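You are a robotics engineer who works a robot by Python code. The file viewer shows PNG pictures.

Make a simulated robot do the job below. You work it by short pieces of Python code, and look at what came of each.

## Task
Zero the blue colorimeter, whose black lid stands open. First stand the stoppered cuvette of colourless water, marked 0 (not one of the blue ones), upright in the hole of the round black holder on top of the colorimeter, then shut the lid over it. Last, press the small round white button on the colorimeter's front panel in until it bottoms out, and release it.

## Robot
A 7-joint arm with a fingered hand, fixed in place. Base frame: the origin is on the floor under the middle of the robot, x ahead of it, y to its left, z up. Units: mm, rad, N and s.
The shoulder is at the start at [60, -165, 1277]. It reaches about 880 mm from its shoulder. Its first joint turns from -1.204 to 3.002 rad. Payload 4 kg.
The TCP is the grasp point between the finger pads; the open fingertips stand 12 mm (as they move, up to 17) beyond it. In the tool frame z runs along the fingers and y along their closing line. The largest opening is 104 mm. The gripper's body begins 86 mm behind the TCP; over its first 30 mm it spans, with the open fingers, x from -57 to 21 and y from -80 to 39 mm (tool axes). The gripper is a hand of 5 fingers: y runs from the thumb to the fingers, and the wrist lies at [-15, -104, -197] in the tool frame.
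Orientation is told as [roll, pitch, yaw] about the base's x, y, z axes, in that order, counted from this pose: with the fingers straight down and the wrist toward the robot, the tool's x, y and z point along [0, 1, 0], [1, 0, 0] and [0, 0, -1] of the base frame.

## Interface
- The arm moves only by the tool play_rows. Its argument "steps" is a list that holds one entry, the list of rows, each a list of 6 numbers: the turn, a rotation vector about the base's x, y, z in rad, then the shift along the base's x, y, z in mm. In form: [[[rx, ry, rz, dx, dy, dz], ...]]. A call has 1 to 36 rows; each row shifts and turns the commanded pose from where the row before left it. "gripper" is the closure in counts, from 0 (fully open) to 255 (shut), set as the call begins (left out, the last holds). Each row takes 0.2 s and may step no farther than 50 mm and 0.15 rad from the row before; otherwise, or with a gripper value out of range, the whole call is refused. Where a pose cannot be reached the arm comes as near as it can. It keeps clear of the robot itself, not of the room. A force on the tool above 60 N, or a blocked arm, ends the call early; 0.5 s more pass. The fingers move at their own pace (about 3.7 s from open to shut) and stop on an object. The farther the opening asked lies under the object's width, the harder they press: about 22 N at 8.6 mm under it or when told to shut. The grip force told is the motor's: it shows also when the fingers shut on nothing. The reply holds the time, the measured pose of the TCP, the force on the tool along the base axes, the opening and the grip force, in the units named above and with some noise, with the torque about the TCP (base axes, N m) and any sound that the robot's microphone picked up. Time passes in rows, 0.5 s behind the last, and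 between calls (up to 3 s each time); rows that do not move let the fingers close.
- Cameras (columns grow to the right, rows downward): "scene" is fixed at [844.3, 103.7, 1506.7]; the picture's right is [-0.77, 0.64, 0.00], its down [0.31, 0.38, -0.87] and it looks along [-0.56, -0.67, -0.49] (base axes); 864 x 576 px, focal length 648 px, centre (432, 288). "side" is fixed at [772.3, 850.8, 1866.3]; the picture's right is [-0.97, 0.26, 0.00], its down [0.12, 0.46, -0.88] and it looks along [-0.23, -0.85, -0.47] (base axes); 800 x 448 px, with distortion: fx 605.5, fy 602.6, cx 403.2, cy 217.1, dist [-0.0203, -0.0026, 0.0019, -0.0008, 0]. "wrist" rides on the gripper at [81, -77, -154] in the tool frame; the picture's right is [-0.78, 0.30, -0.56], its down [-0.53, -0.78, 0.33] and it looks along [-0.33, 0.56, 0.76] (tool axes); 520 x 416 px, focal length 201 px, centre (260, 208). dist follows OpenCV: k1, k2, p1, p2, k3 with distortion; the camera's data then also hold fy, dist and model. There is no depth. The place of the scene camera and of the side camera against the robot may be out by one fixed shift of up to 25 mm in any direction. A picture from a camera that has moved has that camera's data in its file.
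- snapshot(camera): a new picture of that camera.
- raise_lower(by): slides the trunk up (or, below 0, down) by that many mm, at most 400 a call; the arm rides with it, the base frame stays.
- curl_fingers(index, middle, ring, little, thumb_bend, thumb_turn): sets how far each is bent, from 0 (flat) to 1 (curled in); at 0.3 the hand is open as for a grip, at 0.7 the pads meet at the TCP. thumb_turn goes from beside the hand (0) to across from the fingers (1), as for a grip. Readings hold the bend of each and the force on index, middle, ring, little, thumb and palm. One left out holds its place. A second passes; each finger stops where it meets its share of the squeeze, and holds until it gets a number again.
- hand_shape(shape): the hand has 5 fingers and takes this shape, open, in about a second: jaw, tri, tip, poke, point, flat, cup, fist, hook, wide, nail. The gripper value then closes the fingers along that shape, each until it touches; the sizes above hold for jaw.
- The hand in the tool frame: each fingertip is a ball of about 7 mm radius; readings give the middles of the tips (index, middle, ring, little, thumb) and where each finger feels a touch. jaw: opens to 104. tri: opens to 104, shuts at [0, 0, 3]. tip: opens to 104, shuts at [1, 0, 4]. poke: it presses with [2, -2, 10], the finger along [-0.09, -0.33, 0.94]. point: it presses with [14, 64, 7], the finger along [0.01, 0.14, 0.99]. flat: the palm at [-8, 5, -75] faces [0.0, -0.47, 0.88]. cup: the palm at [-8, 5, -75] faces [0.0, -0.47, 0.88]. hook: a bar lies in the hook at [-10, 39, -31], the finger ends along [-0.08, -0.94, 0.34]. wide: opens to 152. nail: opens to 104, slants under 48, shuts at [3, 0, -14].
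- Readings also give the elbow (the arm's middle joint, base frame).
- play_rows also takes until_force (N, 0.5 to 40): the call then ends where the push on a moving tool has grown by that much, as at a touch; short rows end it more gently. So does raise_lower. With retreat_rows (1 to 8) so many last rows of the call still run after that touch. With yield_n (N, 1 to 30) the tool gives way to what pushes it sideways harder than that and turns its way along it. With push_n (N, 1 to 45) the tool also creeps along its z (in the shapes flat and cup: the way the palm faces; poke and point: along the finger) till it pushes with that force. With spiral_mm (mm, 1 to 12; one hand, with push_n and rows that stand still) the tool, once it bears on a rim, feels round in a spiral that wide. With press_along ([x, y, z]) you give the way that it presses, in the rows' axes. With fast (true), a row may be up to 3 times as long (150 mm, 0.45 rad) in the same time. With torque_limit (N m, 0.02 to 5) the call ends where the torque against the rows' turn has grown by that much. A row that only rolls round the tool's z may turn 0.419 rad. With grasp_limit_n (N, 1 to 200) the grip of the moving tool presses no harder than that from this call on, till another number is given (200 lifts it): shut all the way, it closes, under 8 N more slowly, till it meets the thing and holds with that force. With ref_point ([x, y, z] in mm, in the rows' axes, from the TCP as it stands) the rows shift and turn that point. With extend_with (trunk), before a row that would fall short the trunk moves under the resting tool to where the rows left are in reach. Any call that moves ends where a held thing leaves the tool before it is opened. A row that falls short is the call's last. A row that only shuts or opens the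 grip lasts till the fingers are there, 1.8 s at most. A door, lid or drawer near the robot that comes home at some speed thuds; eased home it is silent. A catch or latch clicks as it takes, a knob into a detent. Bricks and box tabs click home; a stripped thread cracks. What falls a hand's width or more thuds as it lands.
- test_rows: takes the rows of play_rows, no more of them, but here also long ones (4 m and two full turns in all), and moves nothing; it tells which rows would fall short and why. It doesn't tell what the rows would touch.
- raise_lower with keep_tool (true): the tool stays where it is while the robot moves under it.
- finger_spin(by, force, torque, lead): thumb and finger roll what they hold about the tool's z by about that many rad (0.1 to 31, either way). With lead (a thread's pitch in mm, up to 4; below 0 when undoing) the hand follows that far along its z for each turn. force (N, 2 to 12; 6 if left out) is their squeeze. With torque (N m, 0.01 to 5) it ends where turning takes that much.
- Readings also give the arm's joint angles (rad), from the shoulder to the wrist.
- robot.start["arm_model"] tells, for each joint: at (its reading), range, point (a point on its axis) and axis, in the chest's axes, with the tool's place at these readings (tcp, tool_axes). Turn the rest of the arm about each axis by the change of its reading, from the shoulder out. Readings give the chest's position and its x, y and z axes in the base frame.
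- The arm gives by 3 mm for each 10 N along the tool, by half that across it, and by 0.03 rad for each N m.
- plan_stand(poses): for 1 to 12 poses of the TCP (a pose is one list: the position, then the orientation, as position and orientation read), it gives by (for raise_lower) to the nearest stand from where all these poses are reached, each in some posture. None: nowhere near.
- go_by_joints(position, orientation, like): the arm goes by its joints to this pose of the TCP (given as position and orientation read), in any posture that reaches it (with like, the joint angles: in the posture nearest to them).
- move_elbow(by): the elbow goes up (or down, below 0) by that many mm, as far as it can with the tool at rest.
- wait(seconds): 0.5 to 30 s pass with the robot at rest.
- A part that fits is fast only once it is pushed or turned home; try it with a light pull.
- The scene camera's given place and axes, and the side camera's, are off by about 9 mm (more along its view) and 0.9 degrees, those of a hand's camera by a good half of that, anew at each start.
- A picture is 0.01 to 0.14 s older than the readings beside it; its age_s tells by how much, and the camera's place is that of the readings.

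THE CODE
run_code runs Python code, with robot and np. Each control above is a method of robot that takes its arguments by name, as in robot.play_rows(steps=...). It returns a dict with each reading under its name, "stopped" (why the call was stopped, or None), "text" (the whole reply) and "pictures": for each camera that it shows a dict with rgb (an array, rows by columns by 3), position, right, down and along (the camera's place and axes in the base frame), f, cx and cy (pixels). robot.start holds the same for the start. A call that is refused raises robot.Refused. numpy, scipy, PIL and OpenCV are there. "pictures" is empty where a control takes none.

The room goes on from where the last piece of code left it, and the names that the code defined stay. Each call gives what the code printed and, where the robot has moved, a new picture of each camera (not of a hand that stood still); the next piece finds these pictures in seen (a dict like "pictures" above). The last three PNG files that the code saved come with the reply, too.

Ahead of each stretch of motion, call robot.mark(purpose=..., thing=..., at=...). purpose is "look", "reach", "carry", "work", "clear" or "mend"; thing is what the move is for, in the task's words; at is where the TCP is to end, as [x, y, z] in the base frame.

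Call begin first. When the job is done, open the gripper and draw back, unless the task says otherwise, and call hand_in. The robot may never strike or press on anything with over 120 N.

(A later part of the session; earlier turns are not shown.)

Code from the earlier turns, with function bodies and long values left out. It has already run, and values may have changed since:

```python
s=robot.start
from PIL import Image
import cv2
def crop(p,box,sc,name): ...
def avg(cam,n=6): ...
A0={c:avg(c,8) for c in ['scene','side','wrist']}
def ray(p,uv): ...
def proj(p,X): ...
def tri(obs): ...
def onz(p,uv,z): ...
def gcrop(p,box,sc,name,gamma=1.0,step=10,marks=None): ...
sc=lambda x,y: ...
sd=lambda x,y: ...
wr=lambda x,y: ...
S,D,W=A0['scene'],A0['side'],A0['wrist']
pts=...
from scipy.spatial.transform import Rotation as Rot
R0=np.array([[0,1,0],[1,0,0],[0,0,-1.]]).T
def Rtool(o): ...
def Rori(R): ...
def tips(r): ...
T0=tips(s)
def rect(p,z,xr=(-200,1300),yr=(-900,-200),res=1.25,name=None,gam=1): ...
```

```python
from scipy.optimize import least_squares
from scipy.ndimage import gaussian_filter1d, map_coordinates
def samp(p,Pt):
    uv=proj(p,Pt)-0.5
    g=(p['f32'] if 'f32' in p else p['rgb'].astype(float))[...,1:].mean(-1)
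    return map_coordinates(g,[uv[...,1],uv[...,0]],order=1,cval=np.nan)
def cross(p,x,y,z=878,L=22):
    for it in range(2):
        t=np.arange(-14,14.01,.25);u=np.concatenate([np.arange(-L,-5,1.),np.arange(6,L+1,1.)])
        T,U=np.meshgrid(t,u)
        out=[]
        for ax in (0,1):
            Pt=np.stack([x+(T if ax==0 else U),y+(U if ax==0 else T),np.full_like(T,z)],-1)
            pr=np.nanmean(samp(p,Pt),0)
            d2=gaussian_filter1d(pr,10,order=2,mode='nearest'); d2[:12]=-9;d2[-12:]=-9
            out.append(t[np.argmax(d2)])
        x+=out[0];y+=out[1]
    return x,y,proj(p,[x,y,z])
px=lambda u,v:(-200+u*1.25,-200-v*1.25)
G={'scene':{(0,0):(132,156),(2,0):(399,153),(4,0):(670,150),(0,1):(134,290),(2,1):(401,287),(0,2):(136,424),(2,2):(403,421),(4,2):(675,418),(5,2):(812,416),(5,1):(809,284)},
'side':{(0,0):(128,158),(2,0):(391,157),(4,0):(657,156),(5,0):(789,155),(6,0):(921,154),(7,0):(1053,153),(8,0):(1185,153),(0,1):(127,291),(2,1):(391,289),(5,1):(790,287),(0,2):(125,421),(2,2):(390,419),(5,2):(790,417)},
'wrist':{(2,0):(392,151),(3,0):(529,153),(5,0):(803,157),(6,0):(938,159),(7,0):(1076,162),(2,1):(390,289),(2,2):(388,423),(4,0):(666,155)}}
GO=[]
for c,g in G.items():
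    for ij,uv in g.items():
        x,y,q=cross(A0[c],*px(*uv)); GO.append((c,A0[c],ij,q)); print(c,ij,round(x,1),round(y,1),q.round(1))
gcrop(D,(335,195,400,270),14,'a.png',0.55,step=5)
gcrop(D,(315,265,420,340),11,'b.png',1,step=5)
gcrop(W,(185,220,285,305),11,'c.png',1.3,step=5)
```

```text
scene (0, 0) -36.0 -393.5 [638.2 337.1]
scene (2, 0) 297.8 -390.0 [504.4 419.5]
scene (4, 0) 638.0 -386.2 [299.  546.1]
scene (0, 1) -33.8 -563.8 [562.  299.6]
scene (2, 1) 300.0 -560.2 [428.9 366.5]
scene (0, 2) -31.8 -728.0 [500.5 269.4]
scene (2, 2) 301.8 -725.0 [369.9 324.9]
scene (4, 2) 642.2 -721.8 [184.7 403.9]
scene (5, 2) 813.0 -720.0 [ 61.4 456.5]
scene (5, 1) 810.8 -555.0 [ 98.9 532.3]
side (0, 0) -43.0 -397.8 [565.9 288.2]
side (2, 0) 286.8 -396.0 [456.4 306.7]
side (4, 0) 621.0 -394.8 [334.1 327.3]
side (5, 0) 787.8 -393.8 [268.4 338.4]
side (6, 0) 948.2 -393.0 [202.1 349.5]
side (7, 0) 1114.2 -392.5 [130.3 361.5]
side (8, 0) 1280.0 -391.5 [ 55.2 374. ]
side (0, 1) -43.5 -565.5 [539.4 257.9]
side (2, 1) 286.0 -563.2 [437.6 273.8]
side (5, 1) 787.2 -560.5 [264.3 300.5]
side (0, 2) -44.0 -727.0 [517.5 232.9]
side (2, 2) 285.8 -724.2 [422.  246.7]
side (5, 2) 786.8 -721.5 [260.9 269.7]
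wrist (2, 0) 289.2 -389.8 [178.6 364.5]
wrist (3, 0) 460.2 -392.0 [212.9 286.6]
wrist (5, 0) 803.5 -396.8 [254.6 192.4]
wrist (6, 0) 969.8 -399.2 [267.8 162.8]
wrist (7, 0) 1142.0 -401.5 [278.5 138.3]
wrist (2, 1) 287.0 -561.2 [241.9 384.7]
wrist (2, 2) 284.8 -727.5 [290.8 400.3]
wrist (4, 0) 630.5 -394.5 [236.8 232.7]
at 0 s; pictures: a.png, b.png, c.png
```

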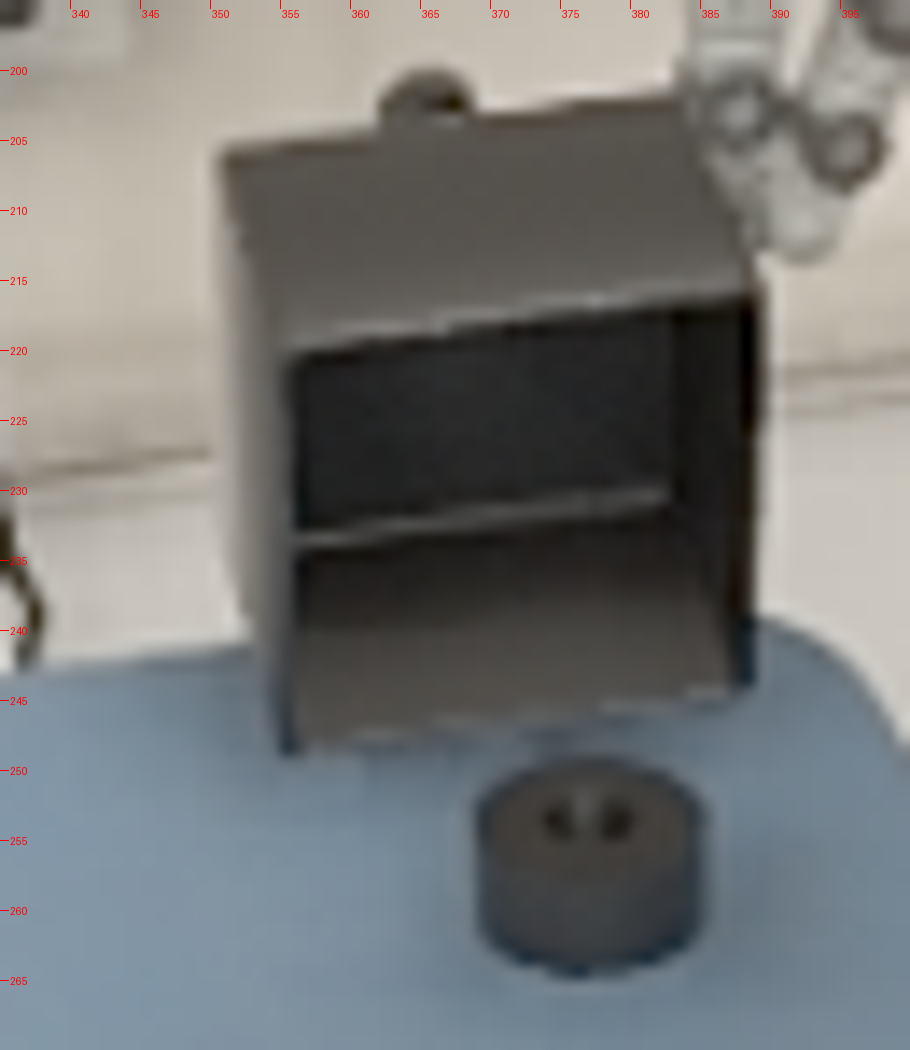

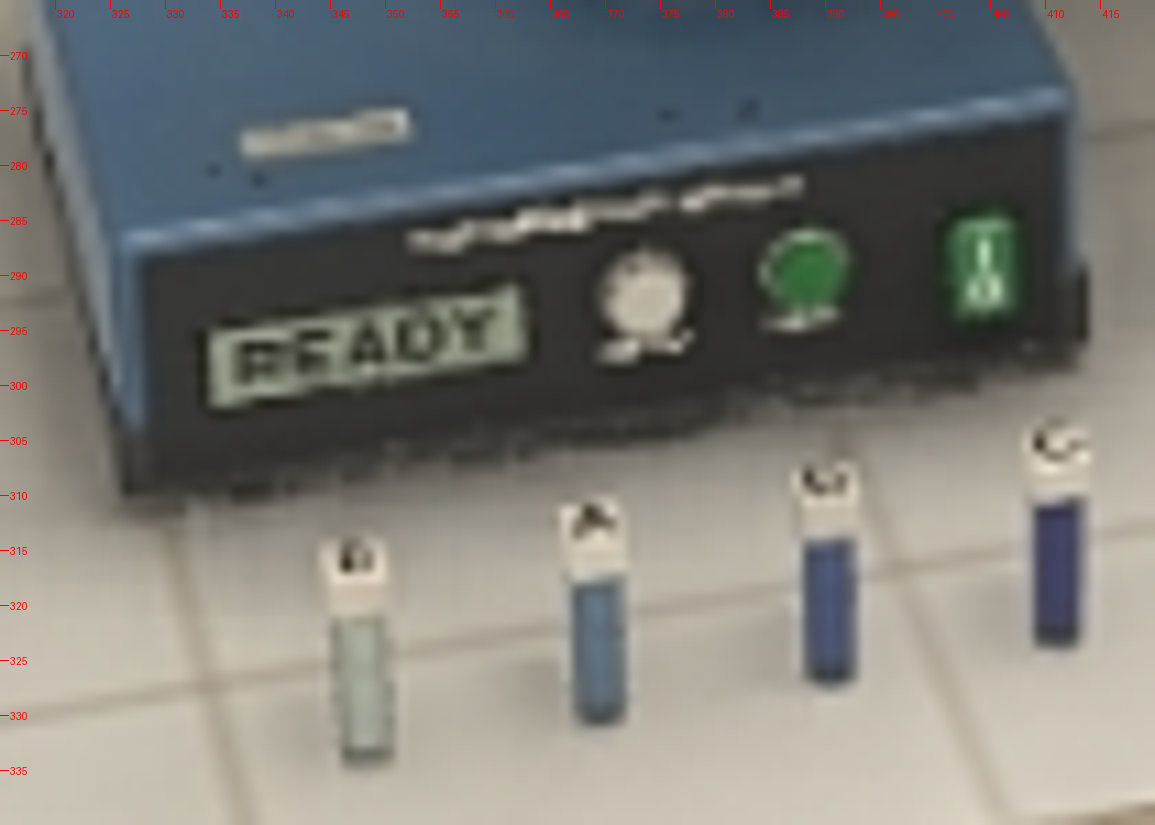

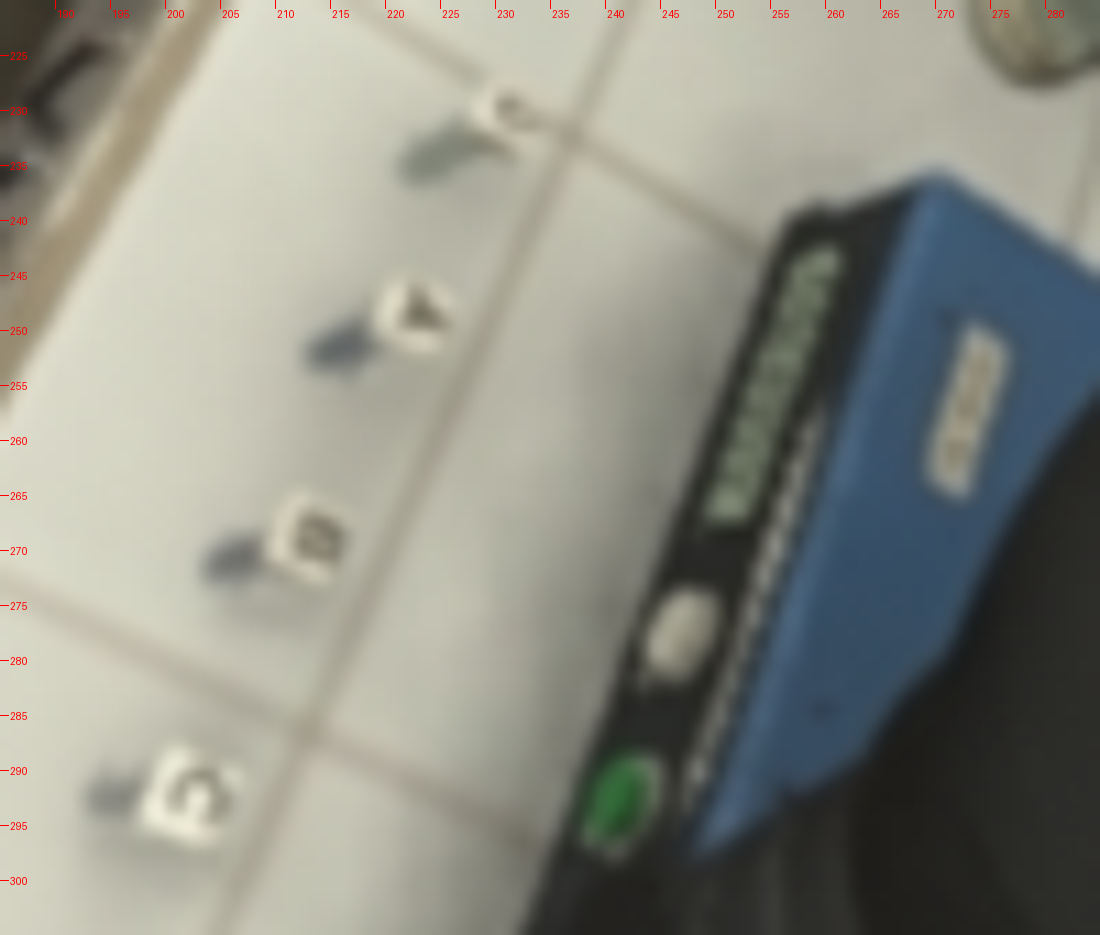

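```python
S['cam']='scene';D['cam']='side';W['cam']='wrist'
def corr(p,v):
    q=dict(p);M=np.stack([p['right'],p['down'],p['along']],1)
    U,_,Vt=np.linalg.svd(M);M=U@Vt
    q['position']=np.array(p['position'])+M@v[:3]
    M2=M@Rot.from_rotvec(v[3:6]/1000).as_matrix()
    q['right'],q['down'],q['along']=M2.T
    q['f']=p['f']*(1+v[6]/1000)
    if 'fy' in p:q['fy']=p['fy']*(1+v[6]/1000)
    return q
s1=lambda x,y:(235+x/8,240+y/8); s2=lambda x,y:(315+x/7,420+y/7)
d1=lambda x,y:(335+x/14,195+y/14); d2=lambda x,y:(315+x/11,265+y/11); w1=lambda x,y:(185+x/11,220+y/11)
F={'0top':[(S,s2(148,671)),(D,d2(354,557)),(W,w1(512,116))],
'Atop':[(S,s2(438,494)),(D,d2(593,519)),(W,w1(421,315))],
'Btop':[(S,s2(703,333)),(D,d2(826,480)),(W,w1(318,540))],
'Ctop':[(S,s2(947,183)),(D,d2(1056,442)),(W,w1(199,795))],
'white':[(S,s2(284,143)),(D,d2(644,301)),(W,w1(677,636))],
'green':[(S,sc(803,781)),(D,d2(807,274)),(W,w1(615,803))],
'label':[(S,sc(428,787)),(D,d2(325,134)),(W,w1(967,412))],
'spot1':[(S,sc(737,675)),(D,d2(749,108)),(W,w1(788,787))],
'spot2':[(S,sc(682,694)),(D,d2(669,116)),(W,w1(822,710))],
'spot3':[(S,sc(396,836)),(D,d2(259,180)),(W,w1(949,317))],
'cornerL':[(S,sc(312,922)),(D,d2(128,241)),(W,w1(935,178))],
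'cornerR':[(S,sc(943,602)),(D,d2(1064,94))],
'hole':[(S,s1(770,939)),(D,d1(589,820))],
'lidTL':[(S,s1(322,464)),(D,d1(285,348))],
'lidTR':[(S,s1(822,288)),(D,d1(765,288)),(W,wr(868,778))],
'lidBL':[(S,s1(338,951)),(D,d1(283,757))],
'lidBR':[(S,s1(808,750)),(D,d1(755,688)),(W,wr(698,752))],
'lidbackL':[(S,s1(113,260)),(D,d1(218,150))],
'lidbackR':[(S,s1(612,92)),(W,wr(1015,842))],
}
KN=[(S,(459.2,242.4),T0[0],1.0),(S,(545.4,205.5),T0[4],1.0),(D,(392.0,210.6),T0[0],0.7),(D,(442.9,202.4),T0[4],0.7),(W,(232.5,322),T0[4],2.5)]
CI={'scene':0,'side':1,'wrist':2}
def BA(extra=None,verbose=True):
    names=list(F)
    x0=np.concatenate([np.zeros(21),[0,0,0],[-40,-394,878,0,167,167],np.zeros(9+3),np.concatenate([tri(F[k])[0] for k in names])])
    def res(x):
        r=[];V=x[:21].reshape(3,7);sh=x[21:24];gx,gy,gz,ga,px_,py_=x[24:30];ox=x[30:39];oy=x[39:42];X=x[42:].reshape(-1,3)
        cache={}
        def C(p):
            if id(p) not in cache: cache[id(p)]=corr(p,V[CI[p['cam']]])
            return cache[id(p)]
        for i,p in enumerate((S,D)):
            M=np.stack([p['right'],p['down'],p['along']],1)
            r+=list((V[i,:3]-M.T@sh)/[5,5,8]);r+=list(V[i,3:6]/10);r.append(V[i,6]/4)
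        r+=list(V[2,:3]/[3,3,5]);r+=list(V[2,3:6]/6);r.append(V[2,6]/4);r+=list(sh/10)
        r+=list(ox/1.5)+list(oy/1.5);r.append((px_-py_)/1.0);r.append(ga/20)
        for c,p,(i,j),q in GO:
            a=ga/1000;u=i*px_+ox[i];v=-j*py_+oy[j]
            Pw=[gx+u*np.cos(a)-v*np.sin(a),gy+u*np.sin(a)+v*np.cos(a),gz]
            r+=list((proj(C(p),Pw)-q)/0.3)
        for k,Xk in zip(names,X):
            for p,uv in F[k]: r+=list((proj(C(p),Xk)-uv)/(0.8 if k[:3] in('lid','cor') else 0.4))
        for p,uv,Xk,sg in KN: r+=list((proj(C(p),Xk)-uv)/sg)
        d=dict(zip(names,X))
        for a,b in [('0top','Atop'),('Atop','Btop'),('Btop','Ctop'),('label','spot1'),('spot1','spot2'),('spot3','label'),('cornerL','cornerR'),('lidTL','lidTR'),('lidBL','lidBR'),('lidbackL','lidbackR')]: r.append((d[a][2]-d[b][2])/0.4)
        if extra: r+=extra(d,C)
        return np.array(r)
    o=least_squares(res,x0,loss='soft_l1',f_scale=2);x=o.x
    cov=np.linalg.inv(o.jac.T@o.jac);sg=np.sqrt(np.diag(cov))
    if verbose:
        print('cost',o.cost,len(o.fun));print(x[:21].reshape(3,7).round(1));print(x[21:30].round(1),sg[24:30].round(1))
        for k,Xk,s_ in zip(names,x[42:].reshape(-1,3),sg[42:].reshape(-1,3)):print(k,Xk.round(1),s_.round(1))
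        for p,uv,Xk,s_ in KN: print(p['cam'],(proj(corr(p,x[:21].reshape(3,7)[CI[p['cam']]]),Xk)-uv).round(1))
    return x[:21].reshape(3,7),dict(zip(names,x[42:].reshape(-1,3))),x[24:42]
V,PT,GR=BA()
cc=lambda p:corr(p,V[CI[p['cam']]])
```

```text
cost 17.946397569207193 222
[[-6.5 -2.  21.1  1.8 14.8  6.7  0.4]
 [-1.  -4.   4.1 -1.  -2.5  5.6 -1.7]
 [ 1.  -1.2  7.7  3.6 -7.1 -5.7  2.7]]
[  -1.6   -9.7   -1.9  -27.2 -384.6  890.2   -3.6  163.6  163.1] [4.1 3.  3.3 4.2 1.3 1.5]
0top [ 597.6 -350.8  947.3] [1.6 1.9 2.8]
Atop [ 542.9 -350.6  947.3] [1.4 1.8 2.8]
Btop [ 488.5 -350.4  947.4] [1.2 1.7 2.8]
Ctop [ 434.  -350.2  947.4] [1.2 1.7 2.8]
white [ 509.3 -443.4  937. ] [1.5 2.4 3.1]
green [ 469.8 -443.3  938.7] [1.4 2.3 3. ]
label [ 580.1 -479.8  975.3] [1.8 2.5 2.6]
spot1 [ 479.8 -462.5  975.4] [1.5 2.3 2.6]
spot2 [ 498.5 -465.7  975.5] [1.5 2.3 2.6]
spot3 [ 598.2 -466.6  975.3] [1.8 2.4 2.6]
cornerL [ 632.  -453.7  972.3] [2.1 3.1 3.2]
cornerR [ 403.6 -452.6  972.3] [2.3 3.3 3.3]
hole [ 477.4 -539.4  996.5] [2.4 4.3 3.6]
lidTL [ 523.9 -585.6 1084.8] [2.4 4.3 2.5]
lidTR [ 429.9 -585.  1084.8] [2.  3.6 2.4]
lidBL [ 525.3 -601.9  982.3] [2.5 4.6 3.3]
lidBR [ 429.3 -603.2  982.2] [2.2 4.  3.3]
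lidbackL [ 526.1 -648.5 1097.2] [2.6 5.  2.5]
lidbackR [ 430.3 -649.1 1097.2] [2.2 4.1 2.5]
scene [0.  0.1]
scene [0.2 0.3]
side [-0.  -0.1]
side [-0.2  0. ]
wrist [2.  0.3]
at 0 s; pictures: none, as the robot has not moved
```

```python
from PIL import ImageDraw
def over(p,box,sc_,name,lines,gamma=1.0,raw=False):
    gcrop(p,box,sc_,name,gamma,step=10);im=Image.open(name);d=ImageDraw.Draw(im);q=p if raw else cc(p)
    for L in lines:
        uv=(proj(q,np.array(L))-box[:2])*sc_
        d.line([tuple(a) for a in uv],fill=(255,0,255),width=1)
    im.save(name);return im
def circ(c,r,n=(0,0,1)):
    n=np.array(n,float);n/=np.linalg.norm(n);a=np.cross(n,[1,0.01,0]);a/=np.linalg.norm(a);b=np.cross(n,a)
    t=np.linspace(0,2*np.pi,40);return np.array(c)+r*(np.outer(np.cos(t),a)+np.outer(np.sin(t),b))
Sc=cc(S)
print('stopper',[onz(Sc,s2(*q),947.3).round(1) for q in [(92,673),(158,627),(209,678),(138,727)]])
print('C',[onz(Sc,s2(*q),947.3).round(1) for q in [(895,188),(950,149),(1000,189),(945,228)]])
print('hole',[onz(Sc,s1(*q),996.5).round(1) for q in [(716,941),(824,937),(770,906),(770,972)]])
print('holder',[onz(Sc,s1(*q),996.5).round(1) for q in [(628,955),(911,935),(780,861),(765,1026)]])
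def sq(c,h,yaw=0):
    R=Rot.from_euler('z',yaw).as_matrix();return np.array(c)+np.array([[h,h,0],[h,-h,0],[-h,-h,0],[-h,h,0],[h,h,0]])@R.T
def cuv(top):
    top=np.array(top,float);return [sq(top,7.2),sq(top-[0,0,12],7.2),circ(top-[0,0,57],6.2),circ(top-[0,0,12],6.2)]
th=np.radians(80.5);e1=np.array([0,np.cos(th),np.sin(th)]);e2=np.array([0,-np.sin(th),np.cos(th)])
edge=(PT['lidbackL']+PT['lidbackR'])/2
kb=edge-13*e1
H=PT['hole']
mod=cuv(PT['0top'])+[circ(H,8.8),circ(H,23.5),circ(H-[0,0,21.2],23.5),circ(kb,9,e2),circ(kb+18*e2,9,e2),circ(PT['white'],8.5,(0,1,0.0))]
over(S,(235,240,365,390),8,'a.png',mod,0.55)
over(S,(315,420,395,565),7,'b.png',mod,1)
over(W,(290,285,375,360),12,'c.png',mod,0.55);
```

```text
stopper [array([ 604.4, -355.8,  947.3]), array([ 591.8, -356.8,  947.3]), array([ 591.3, -343.4,  947.3]), array([ 604.7, -342.6,  947.3])]
C [array([ 441.4, -355.3,  947.3]), array([ 427.7, -356.3,  947.3]), array([ 427.8, -343.3,  947.3]), array([ 441.4, -342.4,  947.3])]
hole [array([ 484.4, -544.9,  996.5]), array([ 470.2, -534.2,  996.5]), array([ 472.1, -547.6,  996.5]), array([ 482.4, -531.7,  996.5])]
holder [array([ 497.7, -551. ,  996.5]), array([ 458.8, -525.3,  996.5]), array([ 463.5, -557.8,  996.5]), array([ 491.2, -519.5,  996.5])]
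at 0 s; pictures: a.png, b.png, c.png
```

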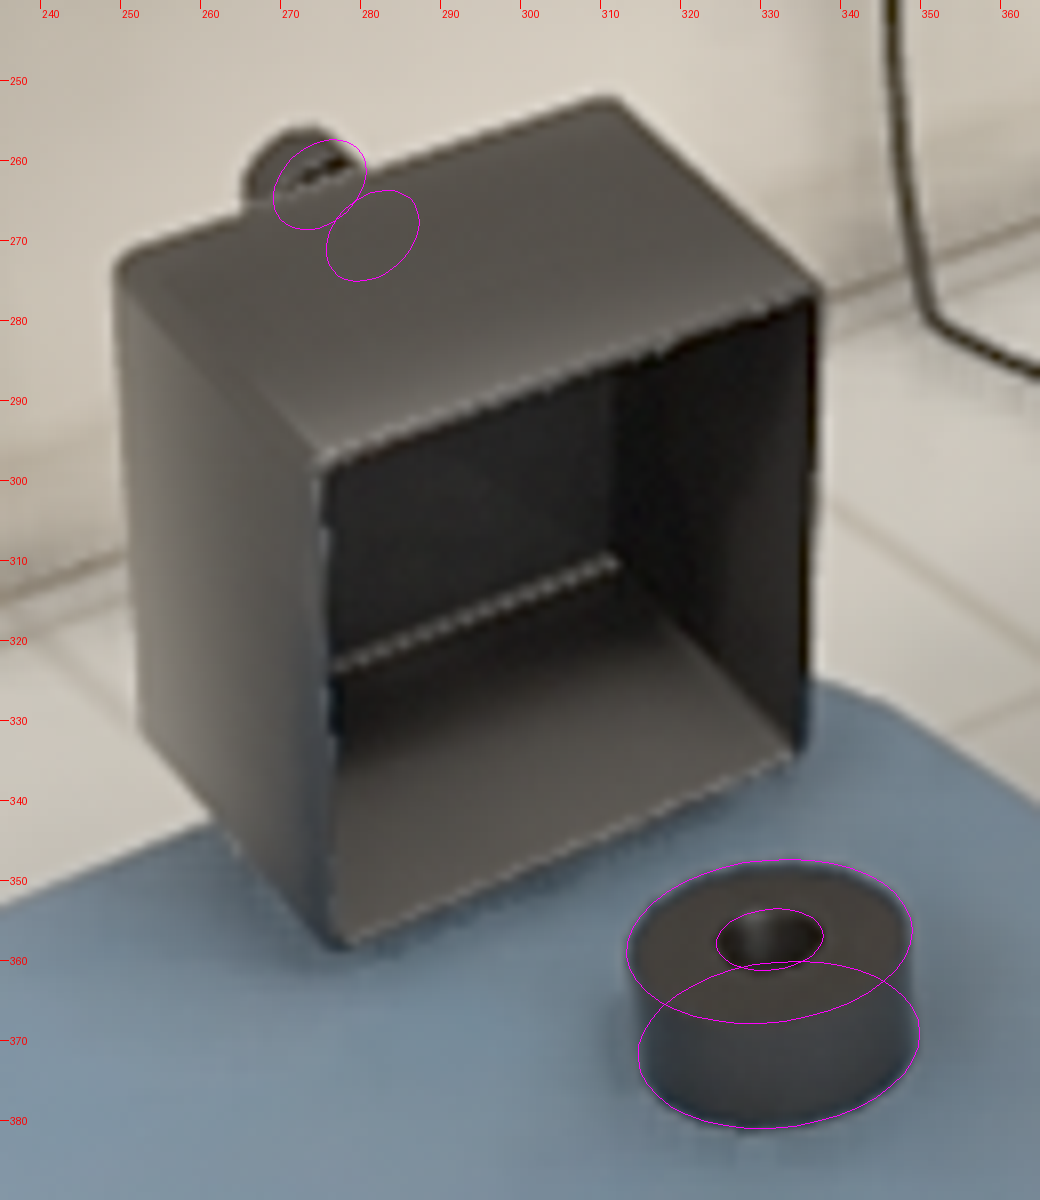

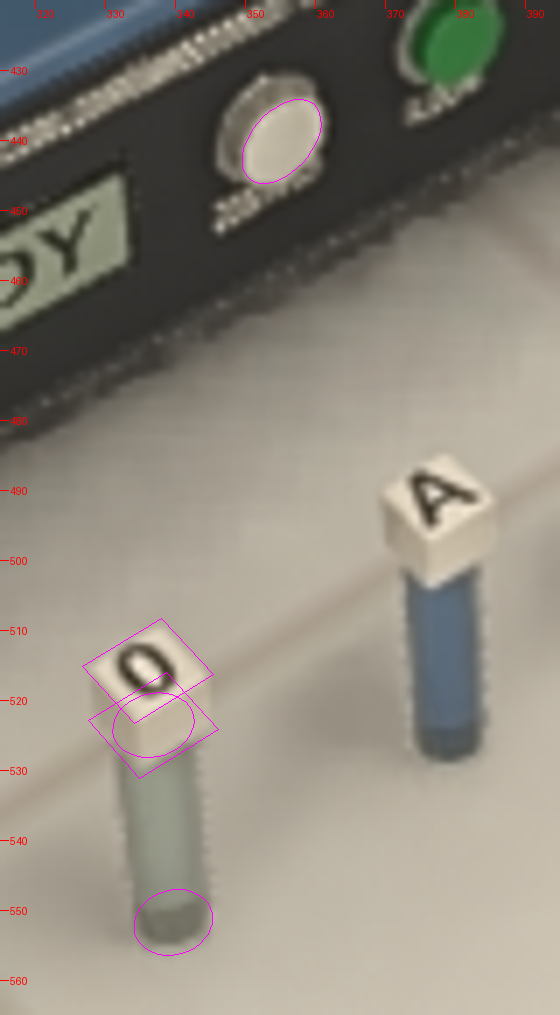

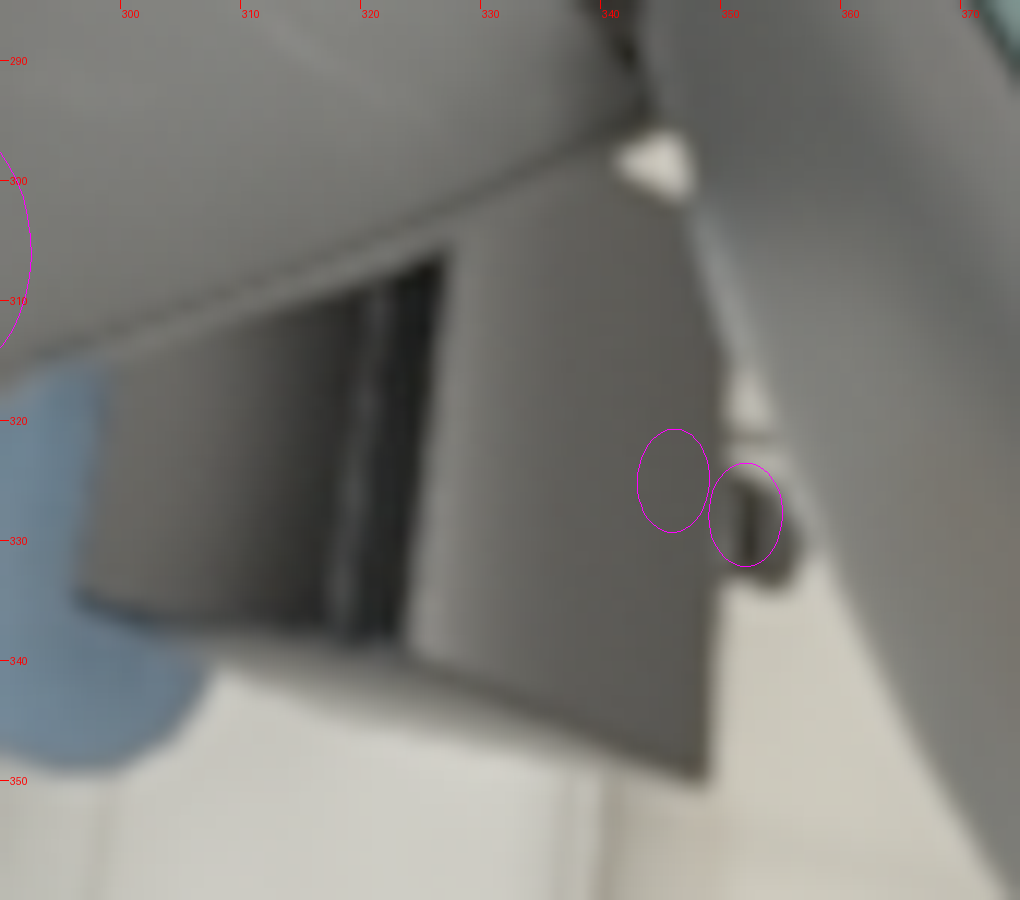

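```python
AM=s['arm_model']
def fk(q,r):
    Cp=np.array(r['chest position']);Ca=np.array(r['chest axes']).T
    R=np.eye(3);t=np.zeros(3);pts=[]
    for i in range(7):
        p=R@np.array(AM['point'][i])+t;a=R@np.array(AM['axis'][i]);pts.append(p)
        Ri=Rot.from_rotvec(a/np.linalg.norm(a)*(q[i]-AM['at'][i])).as_matrix()
        R=Ri@R;t=Ri@(t-p)+p
    pts.append(R@np.array(AM['tcp'])+t)
    return np.array(pts)@Ca.T+Cp, Ca@R@np.array(AM['tool_axes']).T
def rows_between(poses):
    out=[]
    for (p0,Ra),(p1,Rb) in zip(poses[:-1],poses[1:]):
        out.append([float(x) for x in list(Rot.from_matrix(Rb@Ra.T).as_rotvec())+list(np.array(p1,float)-p0)])
    return out
Rg=Rtool([-0.6,0,0])
seq=[(s['position'],Rtool(s['orientation'])),([598,-330,990],Rg),([598,-349,945],Rg),([598,-360,1070],Rg),([477,-538,1070],Rg),([477,-538,1025],Rg),([477,-520,1150],Rtool([-0.4,0,0])),([477,-667,1140],Rtool([0,0,0])),([477,-667,1090],Rtool([0,0,0])),([477,-600,1106],Rtool([-0.2,0,0])),([477,-510,1065],Rtool([-0.6,0,0])),([500,-420,1060],Rtool([-0.8,0,0])),([509,-440,945],Rtool([-0.9,0,0.3]))]
r=robot.test_rows(steps=[rows_between(seq)]);print(r)
print(robot.plan_stand(poses=[list(map(float,p))+list(map(float,Rori(R))) for p,R in seq[1:]])['text'])
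print(fk(s['joint angles'],s)[0].round())
```

```text
{'stopped': None, 'text': 'would fall short: row 7, 8, 9, 12 (row 7: joint 7 at its end (1 is at the shoulder); short by 122.0 mm and 0.332 rad; another posture of the arm reaches the last pose; with extend_with the robot looks for a place from which the rows are in reach)\nfingertips at the last pose, as now bent (base frame): [[563.0, -420.0, 939.0], [568.0, -430.0, 952.0], [570.0, -437.0, 968.0], [566.0, -432.0, 991.0], [452.0, -457.0, 945.0]]', 'would fall short': 'row 7, 8, 9, 12 (row 7: joint 7 at its end (1 is at the shoulder); short by 122.0 mm and 0.332 rad; another posture of the arm reaches the last pose; with extend_with the robot looks for a place from which the rows are in reach)', 'fingertips at the last pose, as now bent (base frame)': [[563.0, -420.0, 939.0], [568.0, -430.0, 952.0], [570.0, -437.0, 968.0], [566.0, -432.0, 991.0], [452.0, -457.0, 945.0]], 'pictures': {}}
by: 0.0
[[  59.  -95. 1277.]
 [  59. -165. 1277.]
 [  96. -259. 1263.]
 [ 196. -475. 1244.]
 [ 249. -425. 1319.]
 [ 333. -290. 1467.]
 [ 366. -290. 1423.]
 [ 438. -276. 1270.]]
at 0 s; pictures: scene, wrist, side
```

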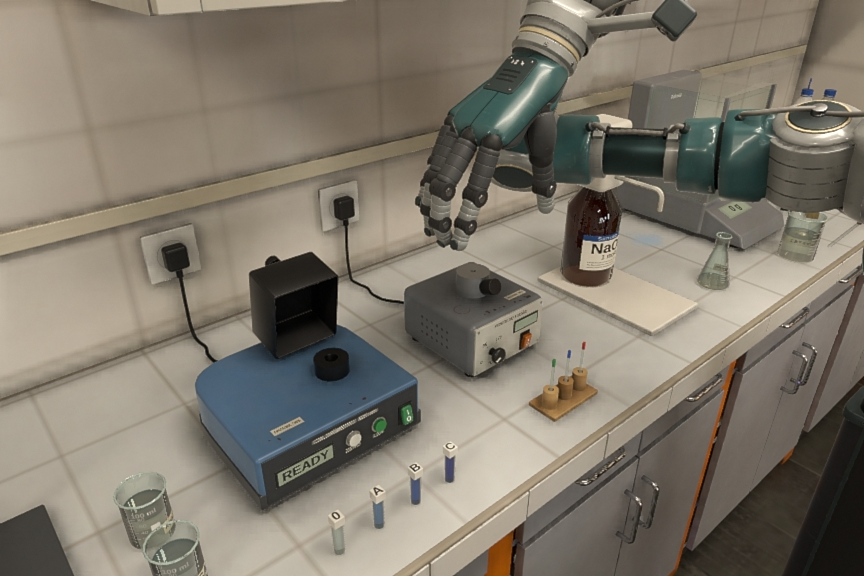

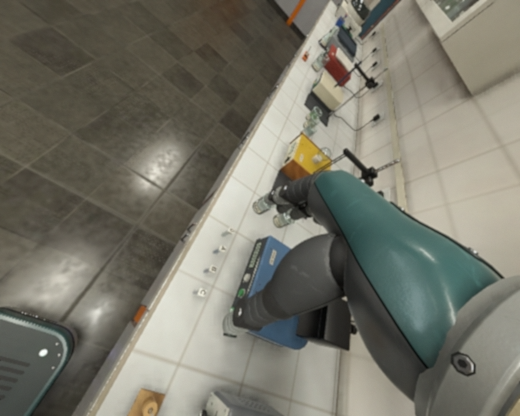

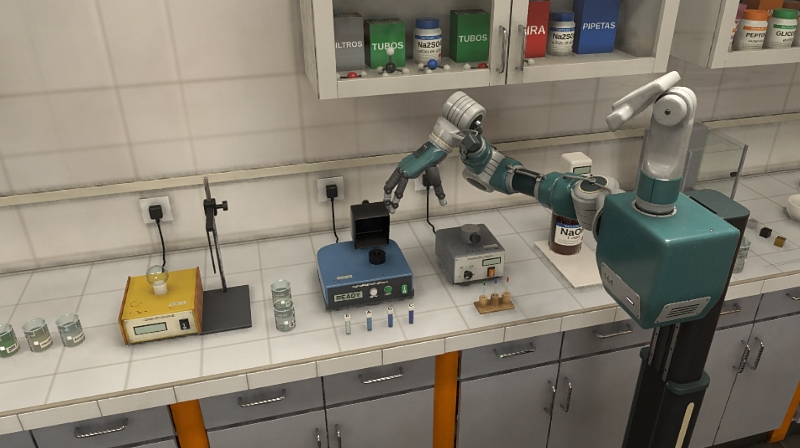

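```python
RNG=np.array(AM['range']);print(RNG.T)
AP=np.array(AM['point']);AA=np.array(AM['axis']);AA/=np.linalg.norm(AA,axis=1)[:,None];AT=np.array(AM['at'])
def rod(a,t):
    K=np.array([[0,-a[2],a[1]],[a[2],0,-a[0]],[-a[1],a[0],0]]);return np.eye(3)+np.sin(t)*K+(1-np.cos(t))*K@K
def fkJ(q,r=s):
    R=np.array(r['chest axes']).T;t=np.array(r['chest position'],float);ps=[];as_=[]
    for i in range(7):
        p=R@AP[i]+t;a=R@AA[i];a=a/np.linalg.norm(a);ps.append(p);as_.append(a);Ri=rod(a,q[i]-AT[i]);R=Ri@R;t=Ri@(t-p)+p
    x=R@np.array(AM['tcp'])+t;ps=np.array(ps);as_=np.array(as_)
    return x,R@np.array(AM['tool_axes']).T,np.vstack([np.cross(as_,x-ps).T/300,as_.T]),ps
def ik(p,R,q,r=s,n=60):
    q=np.array(q,float)
    for i in range(n):
        x,Rq,J,ps=fkJ(q,r);e=np.concatenate([(p-x)/300,Rot.from_matrix(R@Rq.T).as_rotvec()])
        if np.linalg.norm(e)<1e-4:break
        e*=min(1,0.1/np.linalg.norm(e));q+=J.T@np.linalg.solve(J@J.T+1e-4*np.eye(6),e)
    return q,ps,np.linalg.norm(e)
def sweep(p,R,q0,r=s,show=True):
    p=np.array(p,float);q,ps,e=ik(p,R,q0,r,200);out=[]
    if e>1e-3: print('no reach');return
    for sg in (1,-1):
        qq=q.copy();prev=None;L=[]
        for k in range(16):
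            J=fkJ(qq,r)[2];n=np.linalg.svd(J)[2][-1]
            if prev is None: n=n*sg*np.sign(n[2])
            elif n@prev<0:n=-n
            prev=n;qq,ps,e=ik(p,R,qq+0.2*n,r)
            m=np.minimum(qq-RNG[:,0],RNG[:,1]-qq);L.append((m.min(),int(m.argmin())+1,qq.copy(),ps[3].copy()))
        out=L[::-1] if sg==1 else out+L
    if show:
        for m,j,qq,el in out[::4]: print('   ',round(m,2),j,qq.round(2),el.round())
    return out
q=s['joint angles']
for p,R in seq[1:]:
    q,ps,e=ik(np.array(p,float),R,q,n=200);print(p,Rori(R).round(2),q.round(2),ps[3].round())
for i in (2,5,8,10,12):
    print(seq[i][0]);sweep(*seq[i],s['joint angles'])
```

```text
[[-1.15192 -0.40143 -2.56563  0.03491 -2.86234 -2.00713 -3.00197]
 [ 2.96706  2.56563  2.56563  2.51327  2.86234  2.00713  3.00197]]
[598, -330, 990] [-0.6  0.   0. ] [ 0.87  0.9  -0.96  1.75 -2.8   1.46 -2.64] [ 237. -422. 1141.]
[598, -349, 945] [-0.6  0.   0. ] [ 0.8   0.92 -0.98  1.68 -2.85  1.34 -2.61] [ 225. -424. 1131.]
[598, -360, 1070] [-0.6  0.   0. ] [ 0.98  0.98 -0.89  1.78 -2.66  1.53 -2.77] [ 235. -438. 1175.]
[477, -538, 1070] [-0.6  0.   0. ] [ 0.7   1.64 -0.86  1.9  -2.37  0.98 -2.76] [  63. -505. 1293.]
[477, -538, 1025] [-0.6  0.   0. ] [ 0.65  1.61 -0.92  1.87 -2.48  0.91 -2.66] [  71. -505. 1282.]
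[477, -520, 1150] [-0.4  0.   0. ] [ 0.83  1.66 -0.69  1.84 -1.98  1.12 -2.98] [  58. -504. 1299.]
[477, -667, 1140] [0. 0. 0.] [ 1.01  1.42 -0.6   0.93 -1.55  1.3  -3.71] [ 122. -499. 1257.]
[477, -667, 1090] [0. 0. 0.] [ 0.84  1.44 -0.63  0.95 -1.41  1.14 -3.74] [ 111. -500. 1252.]
[477, -600, 1106] [-0.2  0.   0. ] [ 0.68  1.66 -0.69  1.47 -1.58  0.9  -3.34] [  60. -504. 1300.]
[477, -510, 1065] [-0.6  0.   0. ] [ 0.58  1.62 -0.74  1.96 -2.42  1.05 -2.69] [  70. -505. 1287.]
[500, -420, 1060] [-0.8  0.   0. ] [ 0.65  1.26 -0.75  2.09 -2.79  1.53 -2.72] [ 142. -484. 1193.]
[509, -440, 945] [-0.9  0.   0.3] [ 0.41  1.32 -0.89  1.96 -3.13  1.02 -2.61] [ 110. -490. 1190.]
[598, -349, 945]
    -1.25 7 [ 0.74 -0.48  0.9   1.68 -3.81  0.96 -4.25] [ 277.  -21. 1058.]
    -0.85 7 [ 0.49 -0.17  0.43  1.68 -3.64  1.2  -3.85] [ 232. -116.  988.]
    -0.51 5 [ 0.39  0.25  0.02  1.68 -3.38  1.36 -3.42] [ 204. -248.  980.]
    -0.23 5 [ 0.48  0.64 -0.42  1.68 -3.09  1.4  -2.98] [ 203. -362. 1040.]
    0.05 5 [ 0.87  0.94 -1.1   1.68 -2.81  1.32 -2.55] [ 229. -429. 1146.]
    0.2 5 [ 1.3   0.99 -1.69  1.68 -2.67  1.22 -2.3 ] [ 255. -437. 1221.]
    0.29 3 [ 1.72  0.88 -2.28  1.68 -2.54  1.07 -2.03] [ 287. -417. 1297.]
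    -0.24 3 [ 1.98  0.59 -2.8   1.68 -2.43  0.84 -1.67] [ 330. -347. 1374.]
[477, -538, 1025]
    -0.4 5 [-0.72  2.61 -0.51  1.87 -3.26  0.45 -0.8 ] [ 262. -346. 1482.]
    -0.02 5 [-0.57  2.37 -0.39  1.87 -2.88  0.47 -1.43] [ 205. -406. 1468.]
    0.28 5 [-0.4   2.07 -0.27  1.87 -2.58  0.61 -2.05] [ 139. -466. 1414.]
    0.38 5 [-0.07  1.7  -0.29  1.87 -2.48  0.84 -2.54] [  81. -502. 1314.]
    0.35 7 [ 0.66  1.61 -0.93  1.87 -2.48  0.91 -2.66] [  71. -505. 1282.]
    0.32 7 [ 1.24  1.6  -1.49  1.87 -2.48  0.93 -2.68] [  69. -505. 1275.]
    0.3 7 [ 1.81  1.6  -2.05  1.87 -2.49  0.94 -2.7 ] [  67. -505. 1269.]
    -0.03 3 [ 2.39  1.63 -2.6   1.87 -2.49  0.96 -2.74] [  65. -505. 1258.]
[477, -667, 1090]
    -1.38 7 [ 1.21  0.64  1.11  0.95 -3.4   1.74 -4.38] [ 307. -383. 1193.]
    -1.1 7 [ 0.93  0.8   0.76  0.95 -2.83  1.74 -4.1 ] [ 250. -418. 1153.]
    -0.86 7 [ 0.69  1.02  0.4   0.95 -2.27  1.58 -3.86] [ 182. -459. 1158.]
    -0.74 7 [ 0.57  1.29 -0.04  0.95 -1.74  1.32 -3.74] [ 128. -491. 1207.]
    -0.74 7 [ 0.96  1.46 -0.79  0.95 -1.37  1.12 -3.75] [ 110. -501. 1259.]
    -0.76 7 [ 1.46  1.49 -1.4   0.95 -1.25  1.07 -3.76] [ 108. -502. 1275.]
    -0.78 7 [ 1.97  1.48 -2.    0.95 -1.16  1.02 -3.78] [ 108. -502. 1288.]
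    -0.83 7 [ 2.44  1.43 -2.61  0.95 -0.99  0.95 -3.83] [ 110. -500. 1310.]
[477, -510, 1065]
    -0.29 5 [-0.6   2.7  -0.52  1.96 -3.15  0.4  -0.87] [ 246. -319. 1516.]
    0.09 2 [-0.47  2.48 -0.41  1.96 -2.74  0.46 -1.5 ] [ 196. -380. 1502.]
    0.41 5 [-0.31  2.15 -0.28  1.96 -2.45  0.65 -2.09] [ 132. -452. 1445.]
    0.44 7 [-0.    1.74 -0.25  1.96 -2.4   0.95 -2.57] [  79. -501. 1328.]
    0.31 7 [ 0.72  1.61 -0.87  1.96 -2.42  1.05 -2.7 ] [  70. -505. 1284.]
    0.29 7 [ 1.29  1.6  -1.42  1.96 -2.42  1.07 -2.72] [  69. -505. 1277.]
    0.27 7 [ 1.86  1.61 -1.98  1.96 -2.43  1.08 -2.73] [  68. -505. 1271.]
    0.03 3 [ 2.44  1.63 -2.53  1.96 -2.44  1.1  -2.76] [  67. -505. 1260.]
[509, -440, 945]
    -1.6 7 [ 0.26 -0.17  0.71  1.96 -3.15  1.02 -4.6 ] [ 161. -120.  955.]
    -1.04 7 [ 0.03  0.22  0.37  1.96 -3.15  1.03 -4.04] [  87. -246.  947.]
    -0.46 7 [-0.09  0.67  0.08  1.96 -3.14  1.03 -3.46] [  56. -378. 1011.]
    -0.27 5 [-0.01  1.1  -0.31  1.96 -3.14  1.03 -2.93] [  77. -465. 1117.]
    -0.27 5 [ 0.51  1.34 -1.01  1.96 -3.13  1.02 -2.57] [ 115. -491. 1199.]
    -0.27 5 [ 1.03  1.37 -1.61  1.96 -3.13  1.02 -2.43] [ 134. -494. 1231.]
    -0.27 5 [ 1.55  1.33 -2.2   1.96 -3.13  1.02 -2.28] [ 156. -491. 1263.]
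    -0.27 5 [ 1.97  1.15 -2.77  1.96 -3.13  1.02 -2.  ] [ 202. -471. 1317.]
at 0 s; pictures: none, as the robot has not moved
```

```python
def best(p,R,q0,r=s):
    o=sweep(p,R,q0,r,False)
    if o is None: return None
    o=[a for a in o if a[3][2]>1100]
    return max(o,key=lambda a:a[0])
qk=[0.84,1.44,-0.63,0.95,-1.41,1.14,-3.74]
for o in ([0,0,0],[-0.3,0,0],[-0.6,0,0],[0,-0.4,0],[0,-0.8,0],[0,0.4,0],[0,0,-0.5],[0,0,-0.8],[-0.4,0,-0.3],[0,0,-1.57]):
    b=best([477,-668,1090],Rtool(o),qk);print(o,None if b is None else (round(b[0],2),b[1],b[2].round(2),b[3].round()))
# flipped wrist path
qa=np.array(s['joint angles']);qb,ps,e=ik(np.array([598,-325,990.]),Rg,[0.87,0.9,-0.96,1.75,0.34,-1.46,0.5],n=200);print(qb.round(2))
for t in np.linspace(0,1,11):
    x,R,J,ps=fkJ(qa+(qb-qa)*t);print(round(t,1),x.round(),R[:,2].round(2),'cam',(x+R@[81,-77,-154]).round(),'wr',ps[5].round())
```

```text
[0, 0, 0] (np.float64(-0.74), 7, array([ 0.66,  1.38, -0.32,  0.95, -1.55,  1.21, -3.74]), array([ 117., -498., 1234.]))
[-0.3, 0, 0] (np.float64(-0.54), 7, array([ 0.27,  1.62, -0.31,  1.26, -1.56,  0.84, -3.54]), array([  75., -504., 1291.]))
[-0.6, 0, 0] (np.float64(0.34), 2, array([-0.39,  2.23, -0.5 ,  1.49, -1.98,  0.12, -2.55]), array([ 152., -440., 1454.]))
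[0, -0.4, 0] (np.float64(-0.89), 7, array([ 3.01,  1.94, -2.53,  1.15, -1.45,  0.98, -3.9 ]), array([  60., -486., 1164.]))
[0, -0.8, 0] (np.float64(-1.31), 7, array([ 2.94,  2.14, -2.38,  1.18, -1.1 ,  0.8 , -4.32]), array([  39., -458., 1105.]))
[0, 0.4, 0] (np.float64(-0.85), 7, array([ 1.61,  1.11, -1.41,  0.4 , -1.59,  1.48, -3.85]), array([ 229., -460., 1286.]))
[0, 0, -0.5] (np.float64(0.05), 7, array([ 2.43,  1.55, -2.42,  1.21, -1.68,  0.95, -2.95]), array([  84., -504., 1282.]))
[0, 0, -0.8] (np.float64(0.5), 7, array([ 2.01,  1.54, -1.99,  1.29, -1.93,  1.05, -2.5 ]), array([  89., -504., 1281.]))
[-0.4, 0, -0.3] (np.float64(0.02), 7, array([ 2.42,  1.55, -2.43,  1.39, -2.04,  0.97, -2.99]), array([  84., -504., 1281.]))
[0, 0, -1.57] (np.float64(0.56), 6, array([ 1.86,  1.35, -1.91,  1.2 , -2.13,  1.45, -1.68]), array([ 149., -492., 1296.]))
[ 0.87  0.89 -0.96  1.75  0.33 -1.47  0.5 ]
0.0 [ 438. -276. 1270.] [ 0. -0. -1.] cam [ 360. -194. 1424.] wr [ 333. -290. 1467.]
0.1 [ 457. -181. 1276.] [-0.04  0.46 -0.89] cam [ 385. -182. 1452.] wr [ 360. -288. 1447.]
0.2 [ 463. -105. 1313.] [-0.14  0.84 -0.53] cam [ 419. -194. 1475.] wr [ 385. -284. 1423.]
0.3 [ 477.  -68. 1371.] [-0.16  0.99  0.01] cam [ 465. -227. 1474.] wr [ 409. -279. 1397.]
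0.4 [ 514.  -74. 1425.] [-0.02  0.84  0.53] cam [ 514. -264. 1437.] wr [ 430. -274. 1368.]
0.5 [ 573. -117. 1445.] [0.29 0.47 0.83] cam [ 552. -288. 1365.] wr [ 448. -267. 1338.]
0.6 [ 640. -178. 1415.] [0.63 0.   0.78] cam [ 566. -287. 1278.] wr [ 464. -260. 1305.]
0.7 [ 691. -241. 1333.] [ 0.83 -0.4   0.4 ] cam [ 557. -264. 1199.] wr [ 476. -252. 1271.]
0.8 [ 704. -289. 1216.] [ 0.76 -0.63 -0.13] cam [ 539. -228. 1142.] wr [ 485. -244. 1235.]
0.9 [ 671. -316. 1093.] [ 0.45 -0.67 -0.59] cam [ 526. -194. 1104.] wr [ 491. -235. 1198.]
1.0 [ 598. -325.  990.] [ 0.   -0.56 -0.83] cam [ 521. -171. 1071.] wr [ 494. -226. 1161.]
at 0 s; pictures: none, as the robot has not moved
```

```python
from scipy.spatial.transform import Slerp
from scipy.interpolate import BSpline
CMD=[np.array(s['position'],float),Rtool(s['orientation'])]
LAST=[s]
def show(r,keys=('stopped','time_s','position','orientation','force','opening','grip_force','finger forces','fingertips','joint angles','elbow','chest position')):
    for k in keys: print(k,r.get(k))
    for k in r:
        if k not in s and k not in keys: print('  *',k,r[k])
def path(ctrl,R1=None,v=30,w=0.09,nmin=3):
    P_=np.array([CMD[0]]+[np.array(c,float) for c in ctrl]);k=min(2,len(P_)-1)
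    kn=np.concatenate([np.zeros(k),np.linspace(0,1,len(P_)-k+1),np.ones(k)])
    C=BSpline(kn,P_,k)(np.linspace(0,1,400));L=np.concatenate([[0],np.cumsum(np.linalg.norm(np.diff(C,axis=0),axis=1))])
    R1=CMD[1] if R1 is None else R1;ang=Rot.from_matrix(R1@CMD[1].T).magnitude()
    n=int(max(nmin,np.ceil(1.5*L[-1]/v),np.ceil(1.5*ang/w)));t=np.linspace(0,1,n+1);u=3*t**2-2*t**3
    sl=Slerp([0,1],Rot.from_matrix([CMD[1],R1]))
    return [(np.array([np.interp(a*L[-1],L,C[:,i]) for i in range(3)]),sl(min(1,a)).as_matrix()) for a in u]
def play(poses,hold=0,**kw):
    rows=rows_between(poses)+[[0.]*6]*hold
    r=robot.play_rows(steps=[rows],**kw);LAST[0]=r
    CMD[0],CMD[1]=np.array(poses[-1][0],float),poses[-1][1]
    if r['stopped']: CMD[0],CMD[1]=np.array(r['position'],float),Rtool(r['orientation'])
    print('cmd',CMD[0].round(1),Rori(CMD[1]).round(3));return r
Rg=Rtool([-0.6,0,0])
pinch=np.array([598,-350,941.8]);Pg=pinch-Rg@[1,0,4];pre=Pg+[0,12,36]
robot.mark(purpose='reach',thing='cuvette of colourless water marked 0',at=[float(x) for x in Pg])
r=robot.hand_shape(shape='tip');show(r)
ps=path([pre+[-10,15,70],pre],Rg,v=38)
print(robot.test_rows(steps=[rows_between(ps)])['text'])
r=play(ps,gripper=165);show(r)
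```

```text
stopped None
time_s 0.9
position [439.8, -281.4, 1268.9]
orientation [0.002, 0.002, 0.0]
force [1.1, 0.5, 1.4]
opening 103.1
grip_force 0.0
finger forces [0.0, 0.0, 0.1, 0.0, 0.0, 0.1]
fingertips [[0.5, 57.7, 2.6], [-8.5, -4.0, -42.5], [-24.4, -8.8, -51.8], [-37.3, -9.1, -55.2], [0.0, -59.0, 2.1]]
joint angles [1.204, 1.173, -0.421, 2.124, -1.777, 1.888, -2.433]
elbow [194.1, -477.0, 1243.7]
chest position [1.5, -4.1, 1276.9]
every row is in reach
fingertips at the last pose, as now bent (base frame): [[655.0, -336.0, 979.0], [593.0, -318.0, 1022.0], [589.0, -326.0, 1039.0], [588.0, -334.0, 1049.0], [538.0, -336.0, 981.0]]
cmd [ 598.  -336.6  981.7] [-0.6  0.   0. ]
stopped None
time_s 4.9
position [597.0, -334.2, 983.3]
orientation [-0.599, -0.002, 0.001]
force [0.3, 0.0, 0.0]
opening 37.0
grip_force 0.1
finger forces [0.0, 0.1, 0.0, 0.0, 0.0, 0.0]
fingertips [[-0.4, 25.2, 3.8], [-8.2, -4.0, -47.0], [-25.6, -6.5, -55.0], [-36.5, -8.8, -61.8], [-0.5, -25.6, 3.3]]
joint angles [0.976, 0.953, -1.14, 1.761, -2.756, 1.421, -2.541]
elbow [239.0, -431.8, 1163.7]
chest position [3.5, -4.6, 1276.5]
  * joints allow a turn about the tool's z of [5.411, -0.349]
at 5 s; pictures: scene, wrist, side
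```

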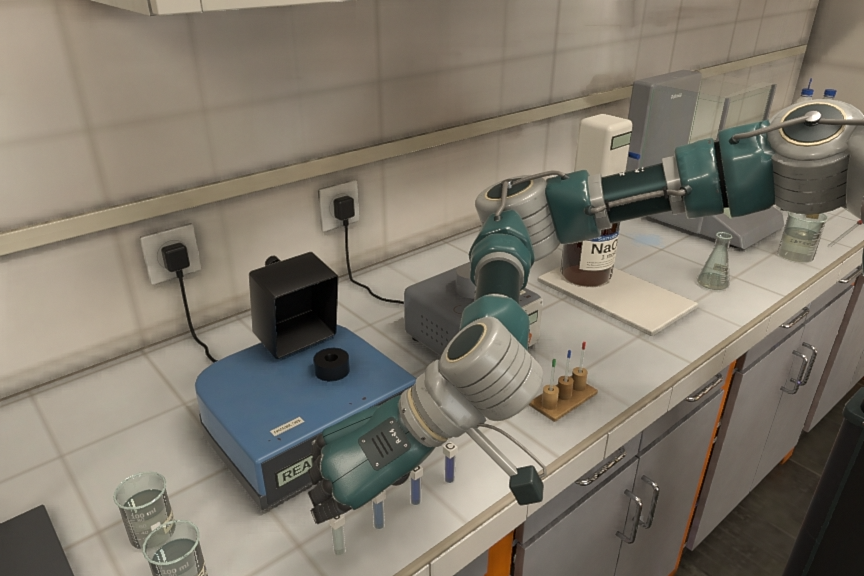

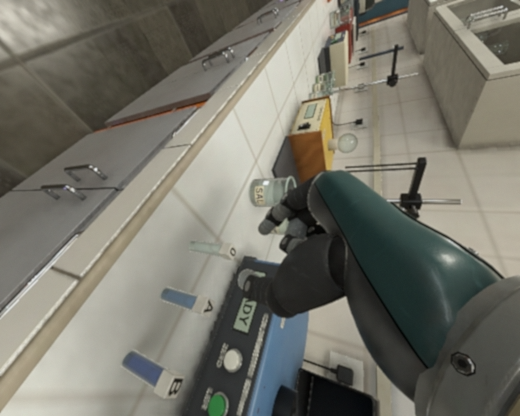

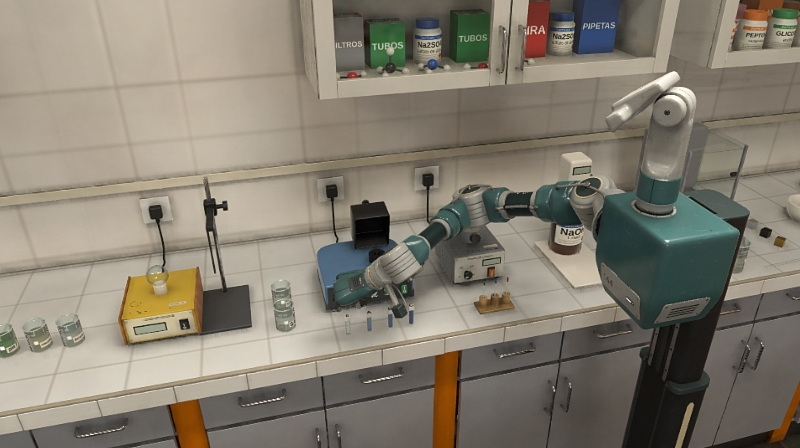

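```python
def avg(cam,n=6):
    ims=[];ps=[];rs=[]
    for i in range(n):
        r=robot.snapshot(camera=cam); p=r['pictures'][cam]; ims.append(p['rgb'].astype(float));ps.append(p);rs.append(r)
    q=dict(p); q['rgb']=np.clip(np.mean(ims,0),0,255).astype(np.uint8); q['f32']=np.mean(ims,0);q['cam']=cam
    for k in ('position','right','down','along'): q[k]=np.mean([a[k] for a in ps],0)
    q['r']={k:np.mean([a[k] for a in rs],0) for k in ('position','orientation','fingertips') if k in r}
    return q
W1=avg('wrist',8);S1=avg('scene');D1=avg('side');print(W1['r'],W1['position'],seen['wrist']['position'])
r1=LAST[0];T1=tips(r1);print(T1)
mk=[PT[k] for k in PT]
gcrop(W1,(170,195,310,325),8,'a.png',0.8,marks=proj(cc(W1),np.array(mk+[T1[0],T1[4]])))
gcrop(W1,(110,280,370,416),5,'b.png',0.8,marks=proj(cc(W1),np.array(mk)))
gcrop(S1,(290,460,400,565),9,'c.png',0.8,marks=proj(cc(S1),np.array(mk+[T1[0],T1[4]])))
```

```text
{} [ 520.5 -179.7 1064.4] [ 520.5 -179.7 1064.4]
[[ 622.20823564 -336.64765698  980.43751312]
 [ 592.89340191 -314.47708325 1026.73250404]
 [ 590.37043309 -324.3397336  1043.14508325]
 [ 588.05208378 -329.51040822 1054.9021824 ]
 [ 571.40722466 -336.49913947  980.80524386]]
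at 5 s; pictures: a.png, b.png, c.png
```

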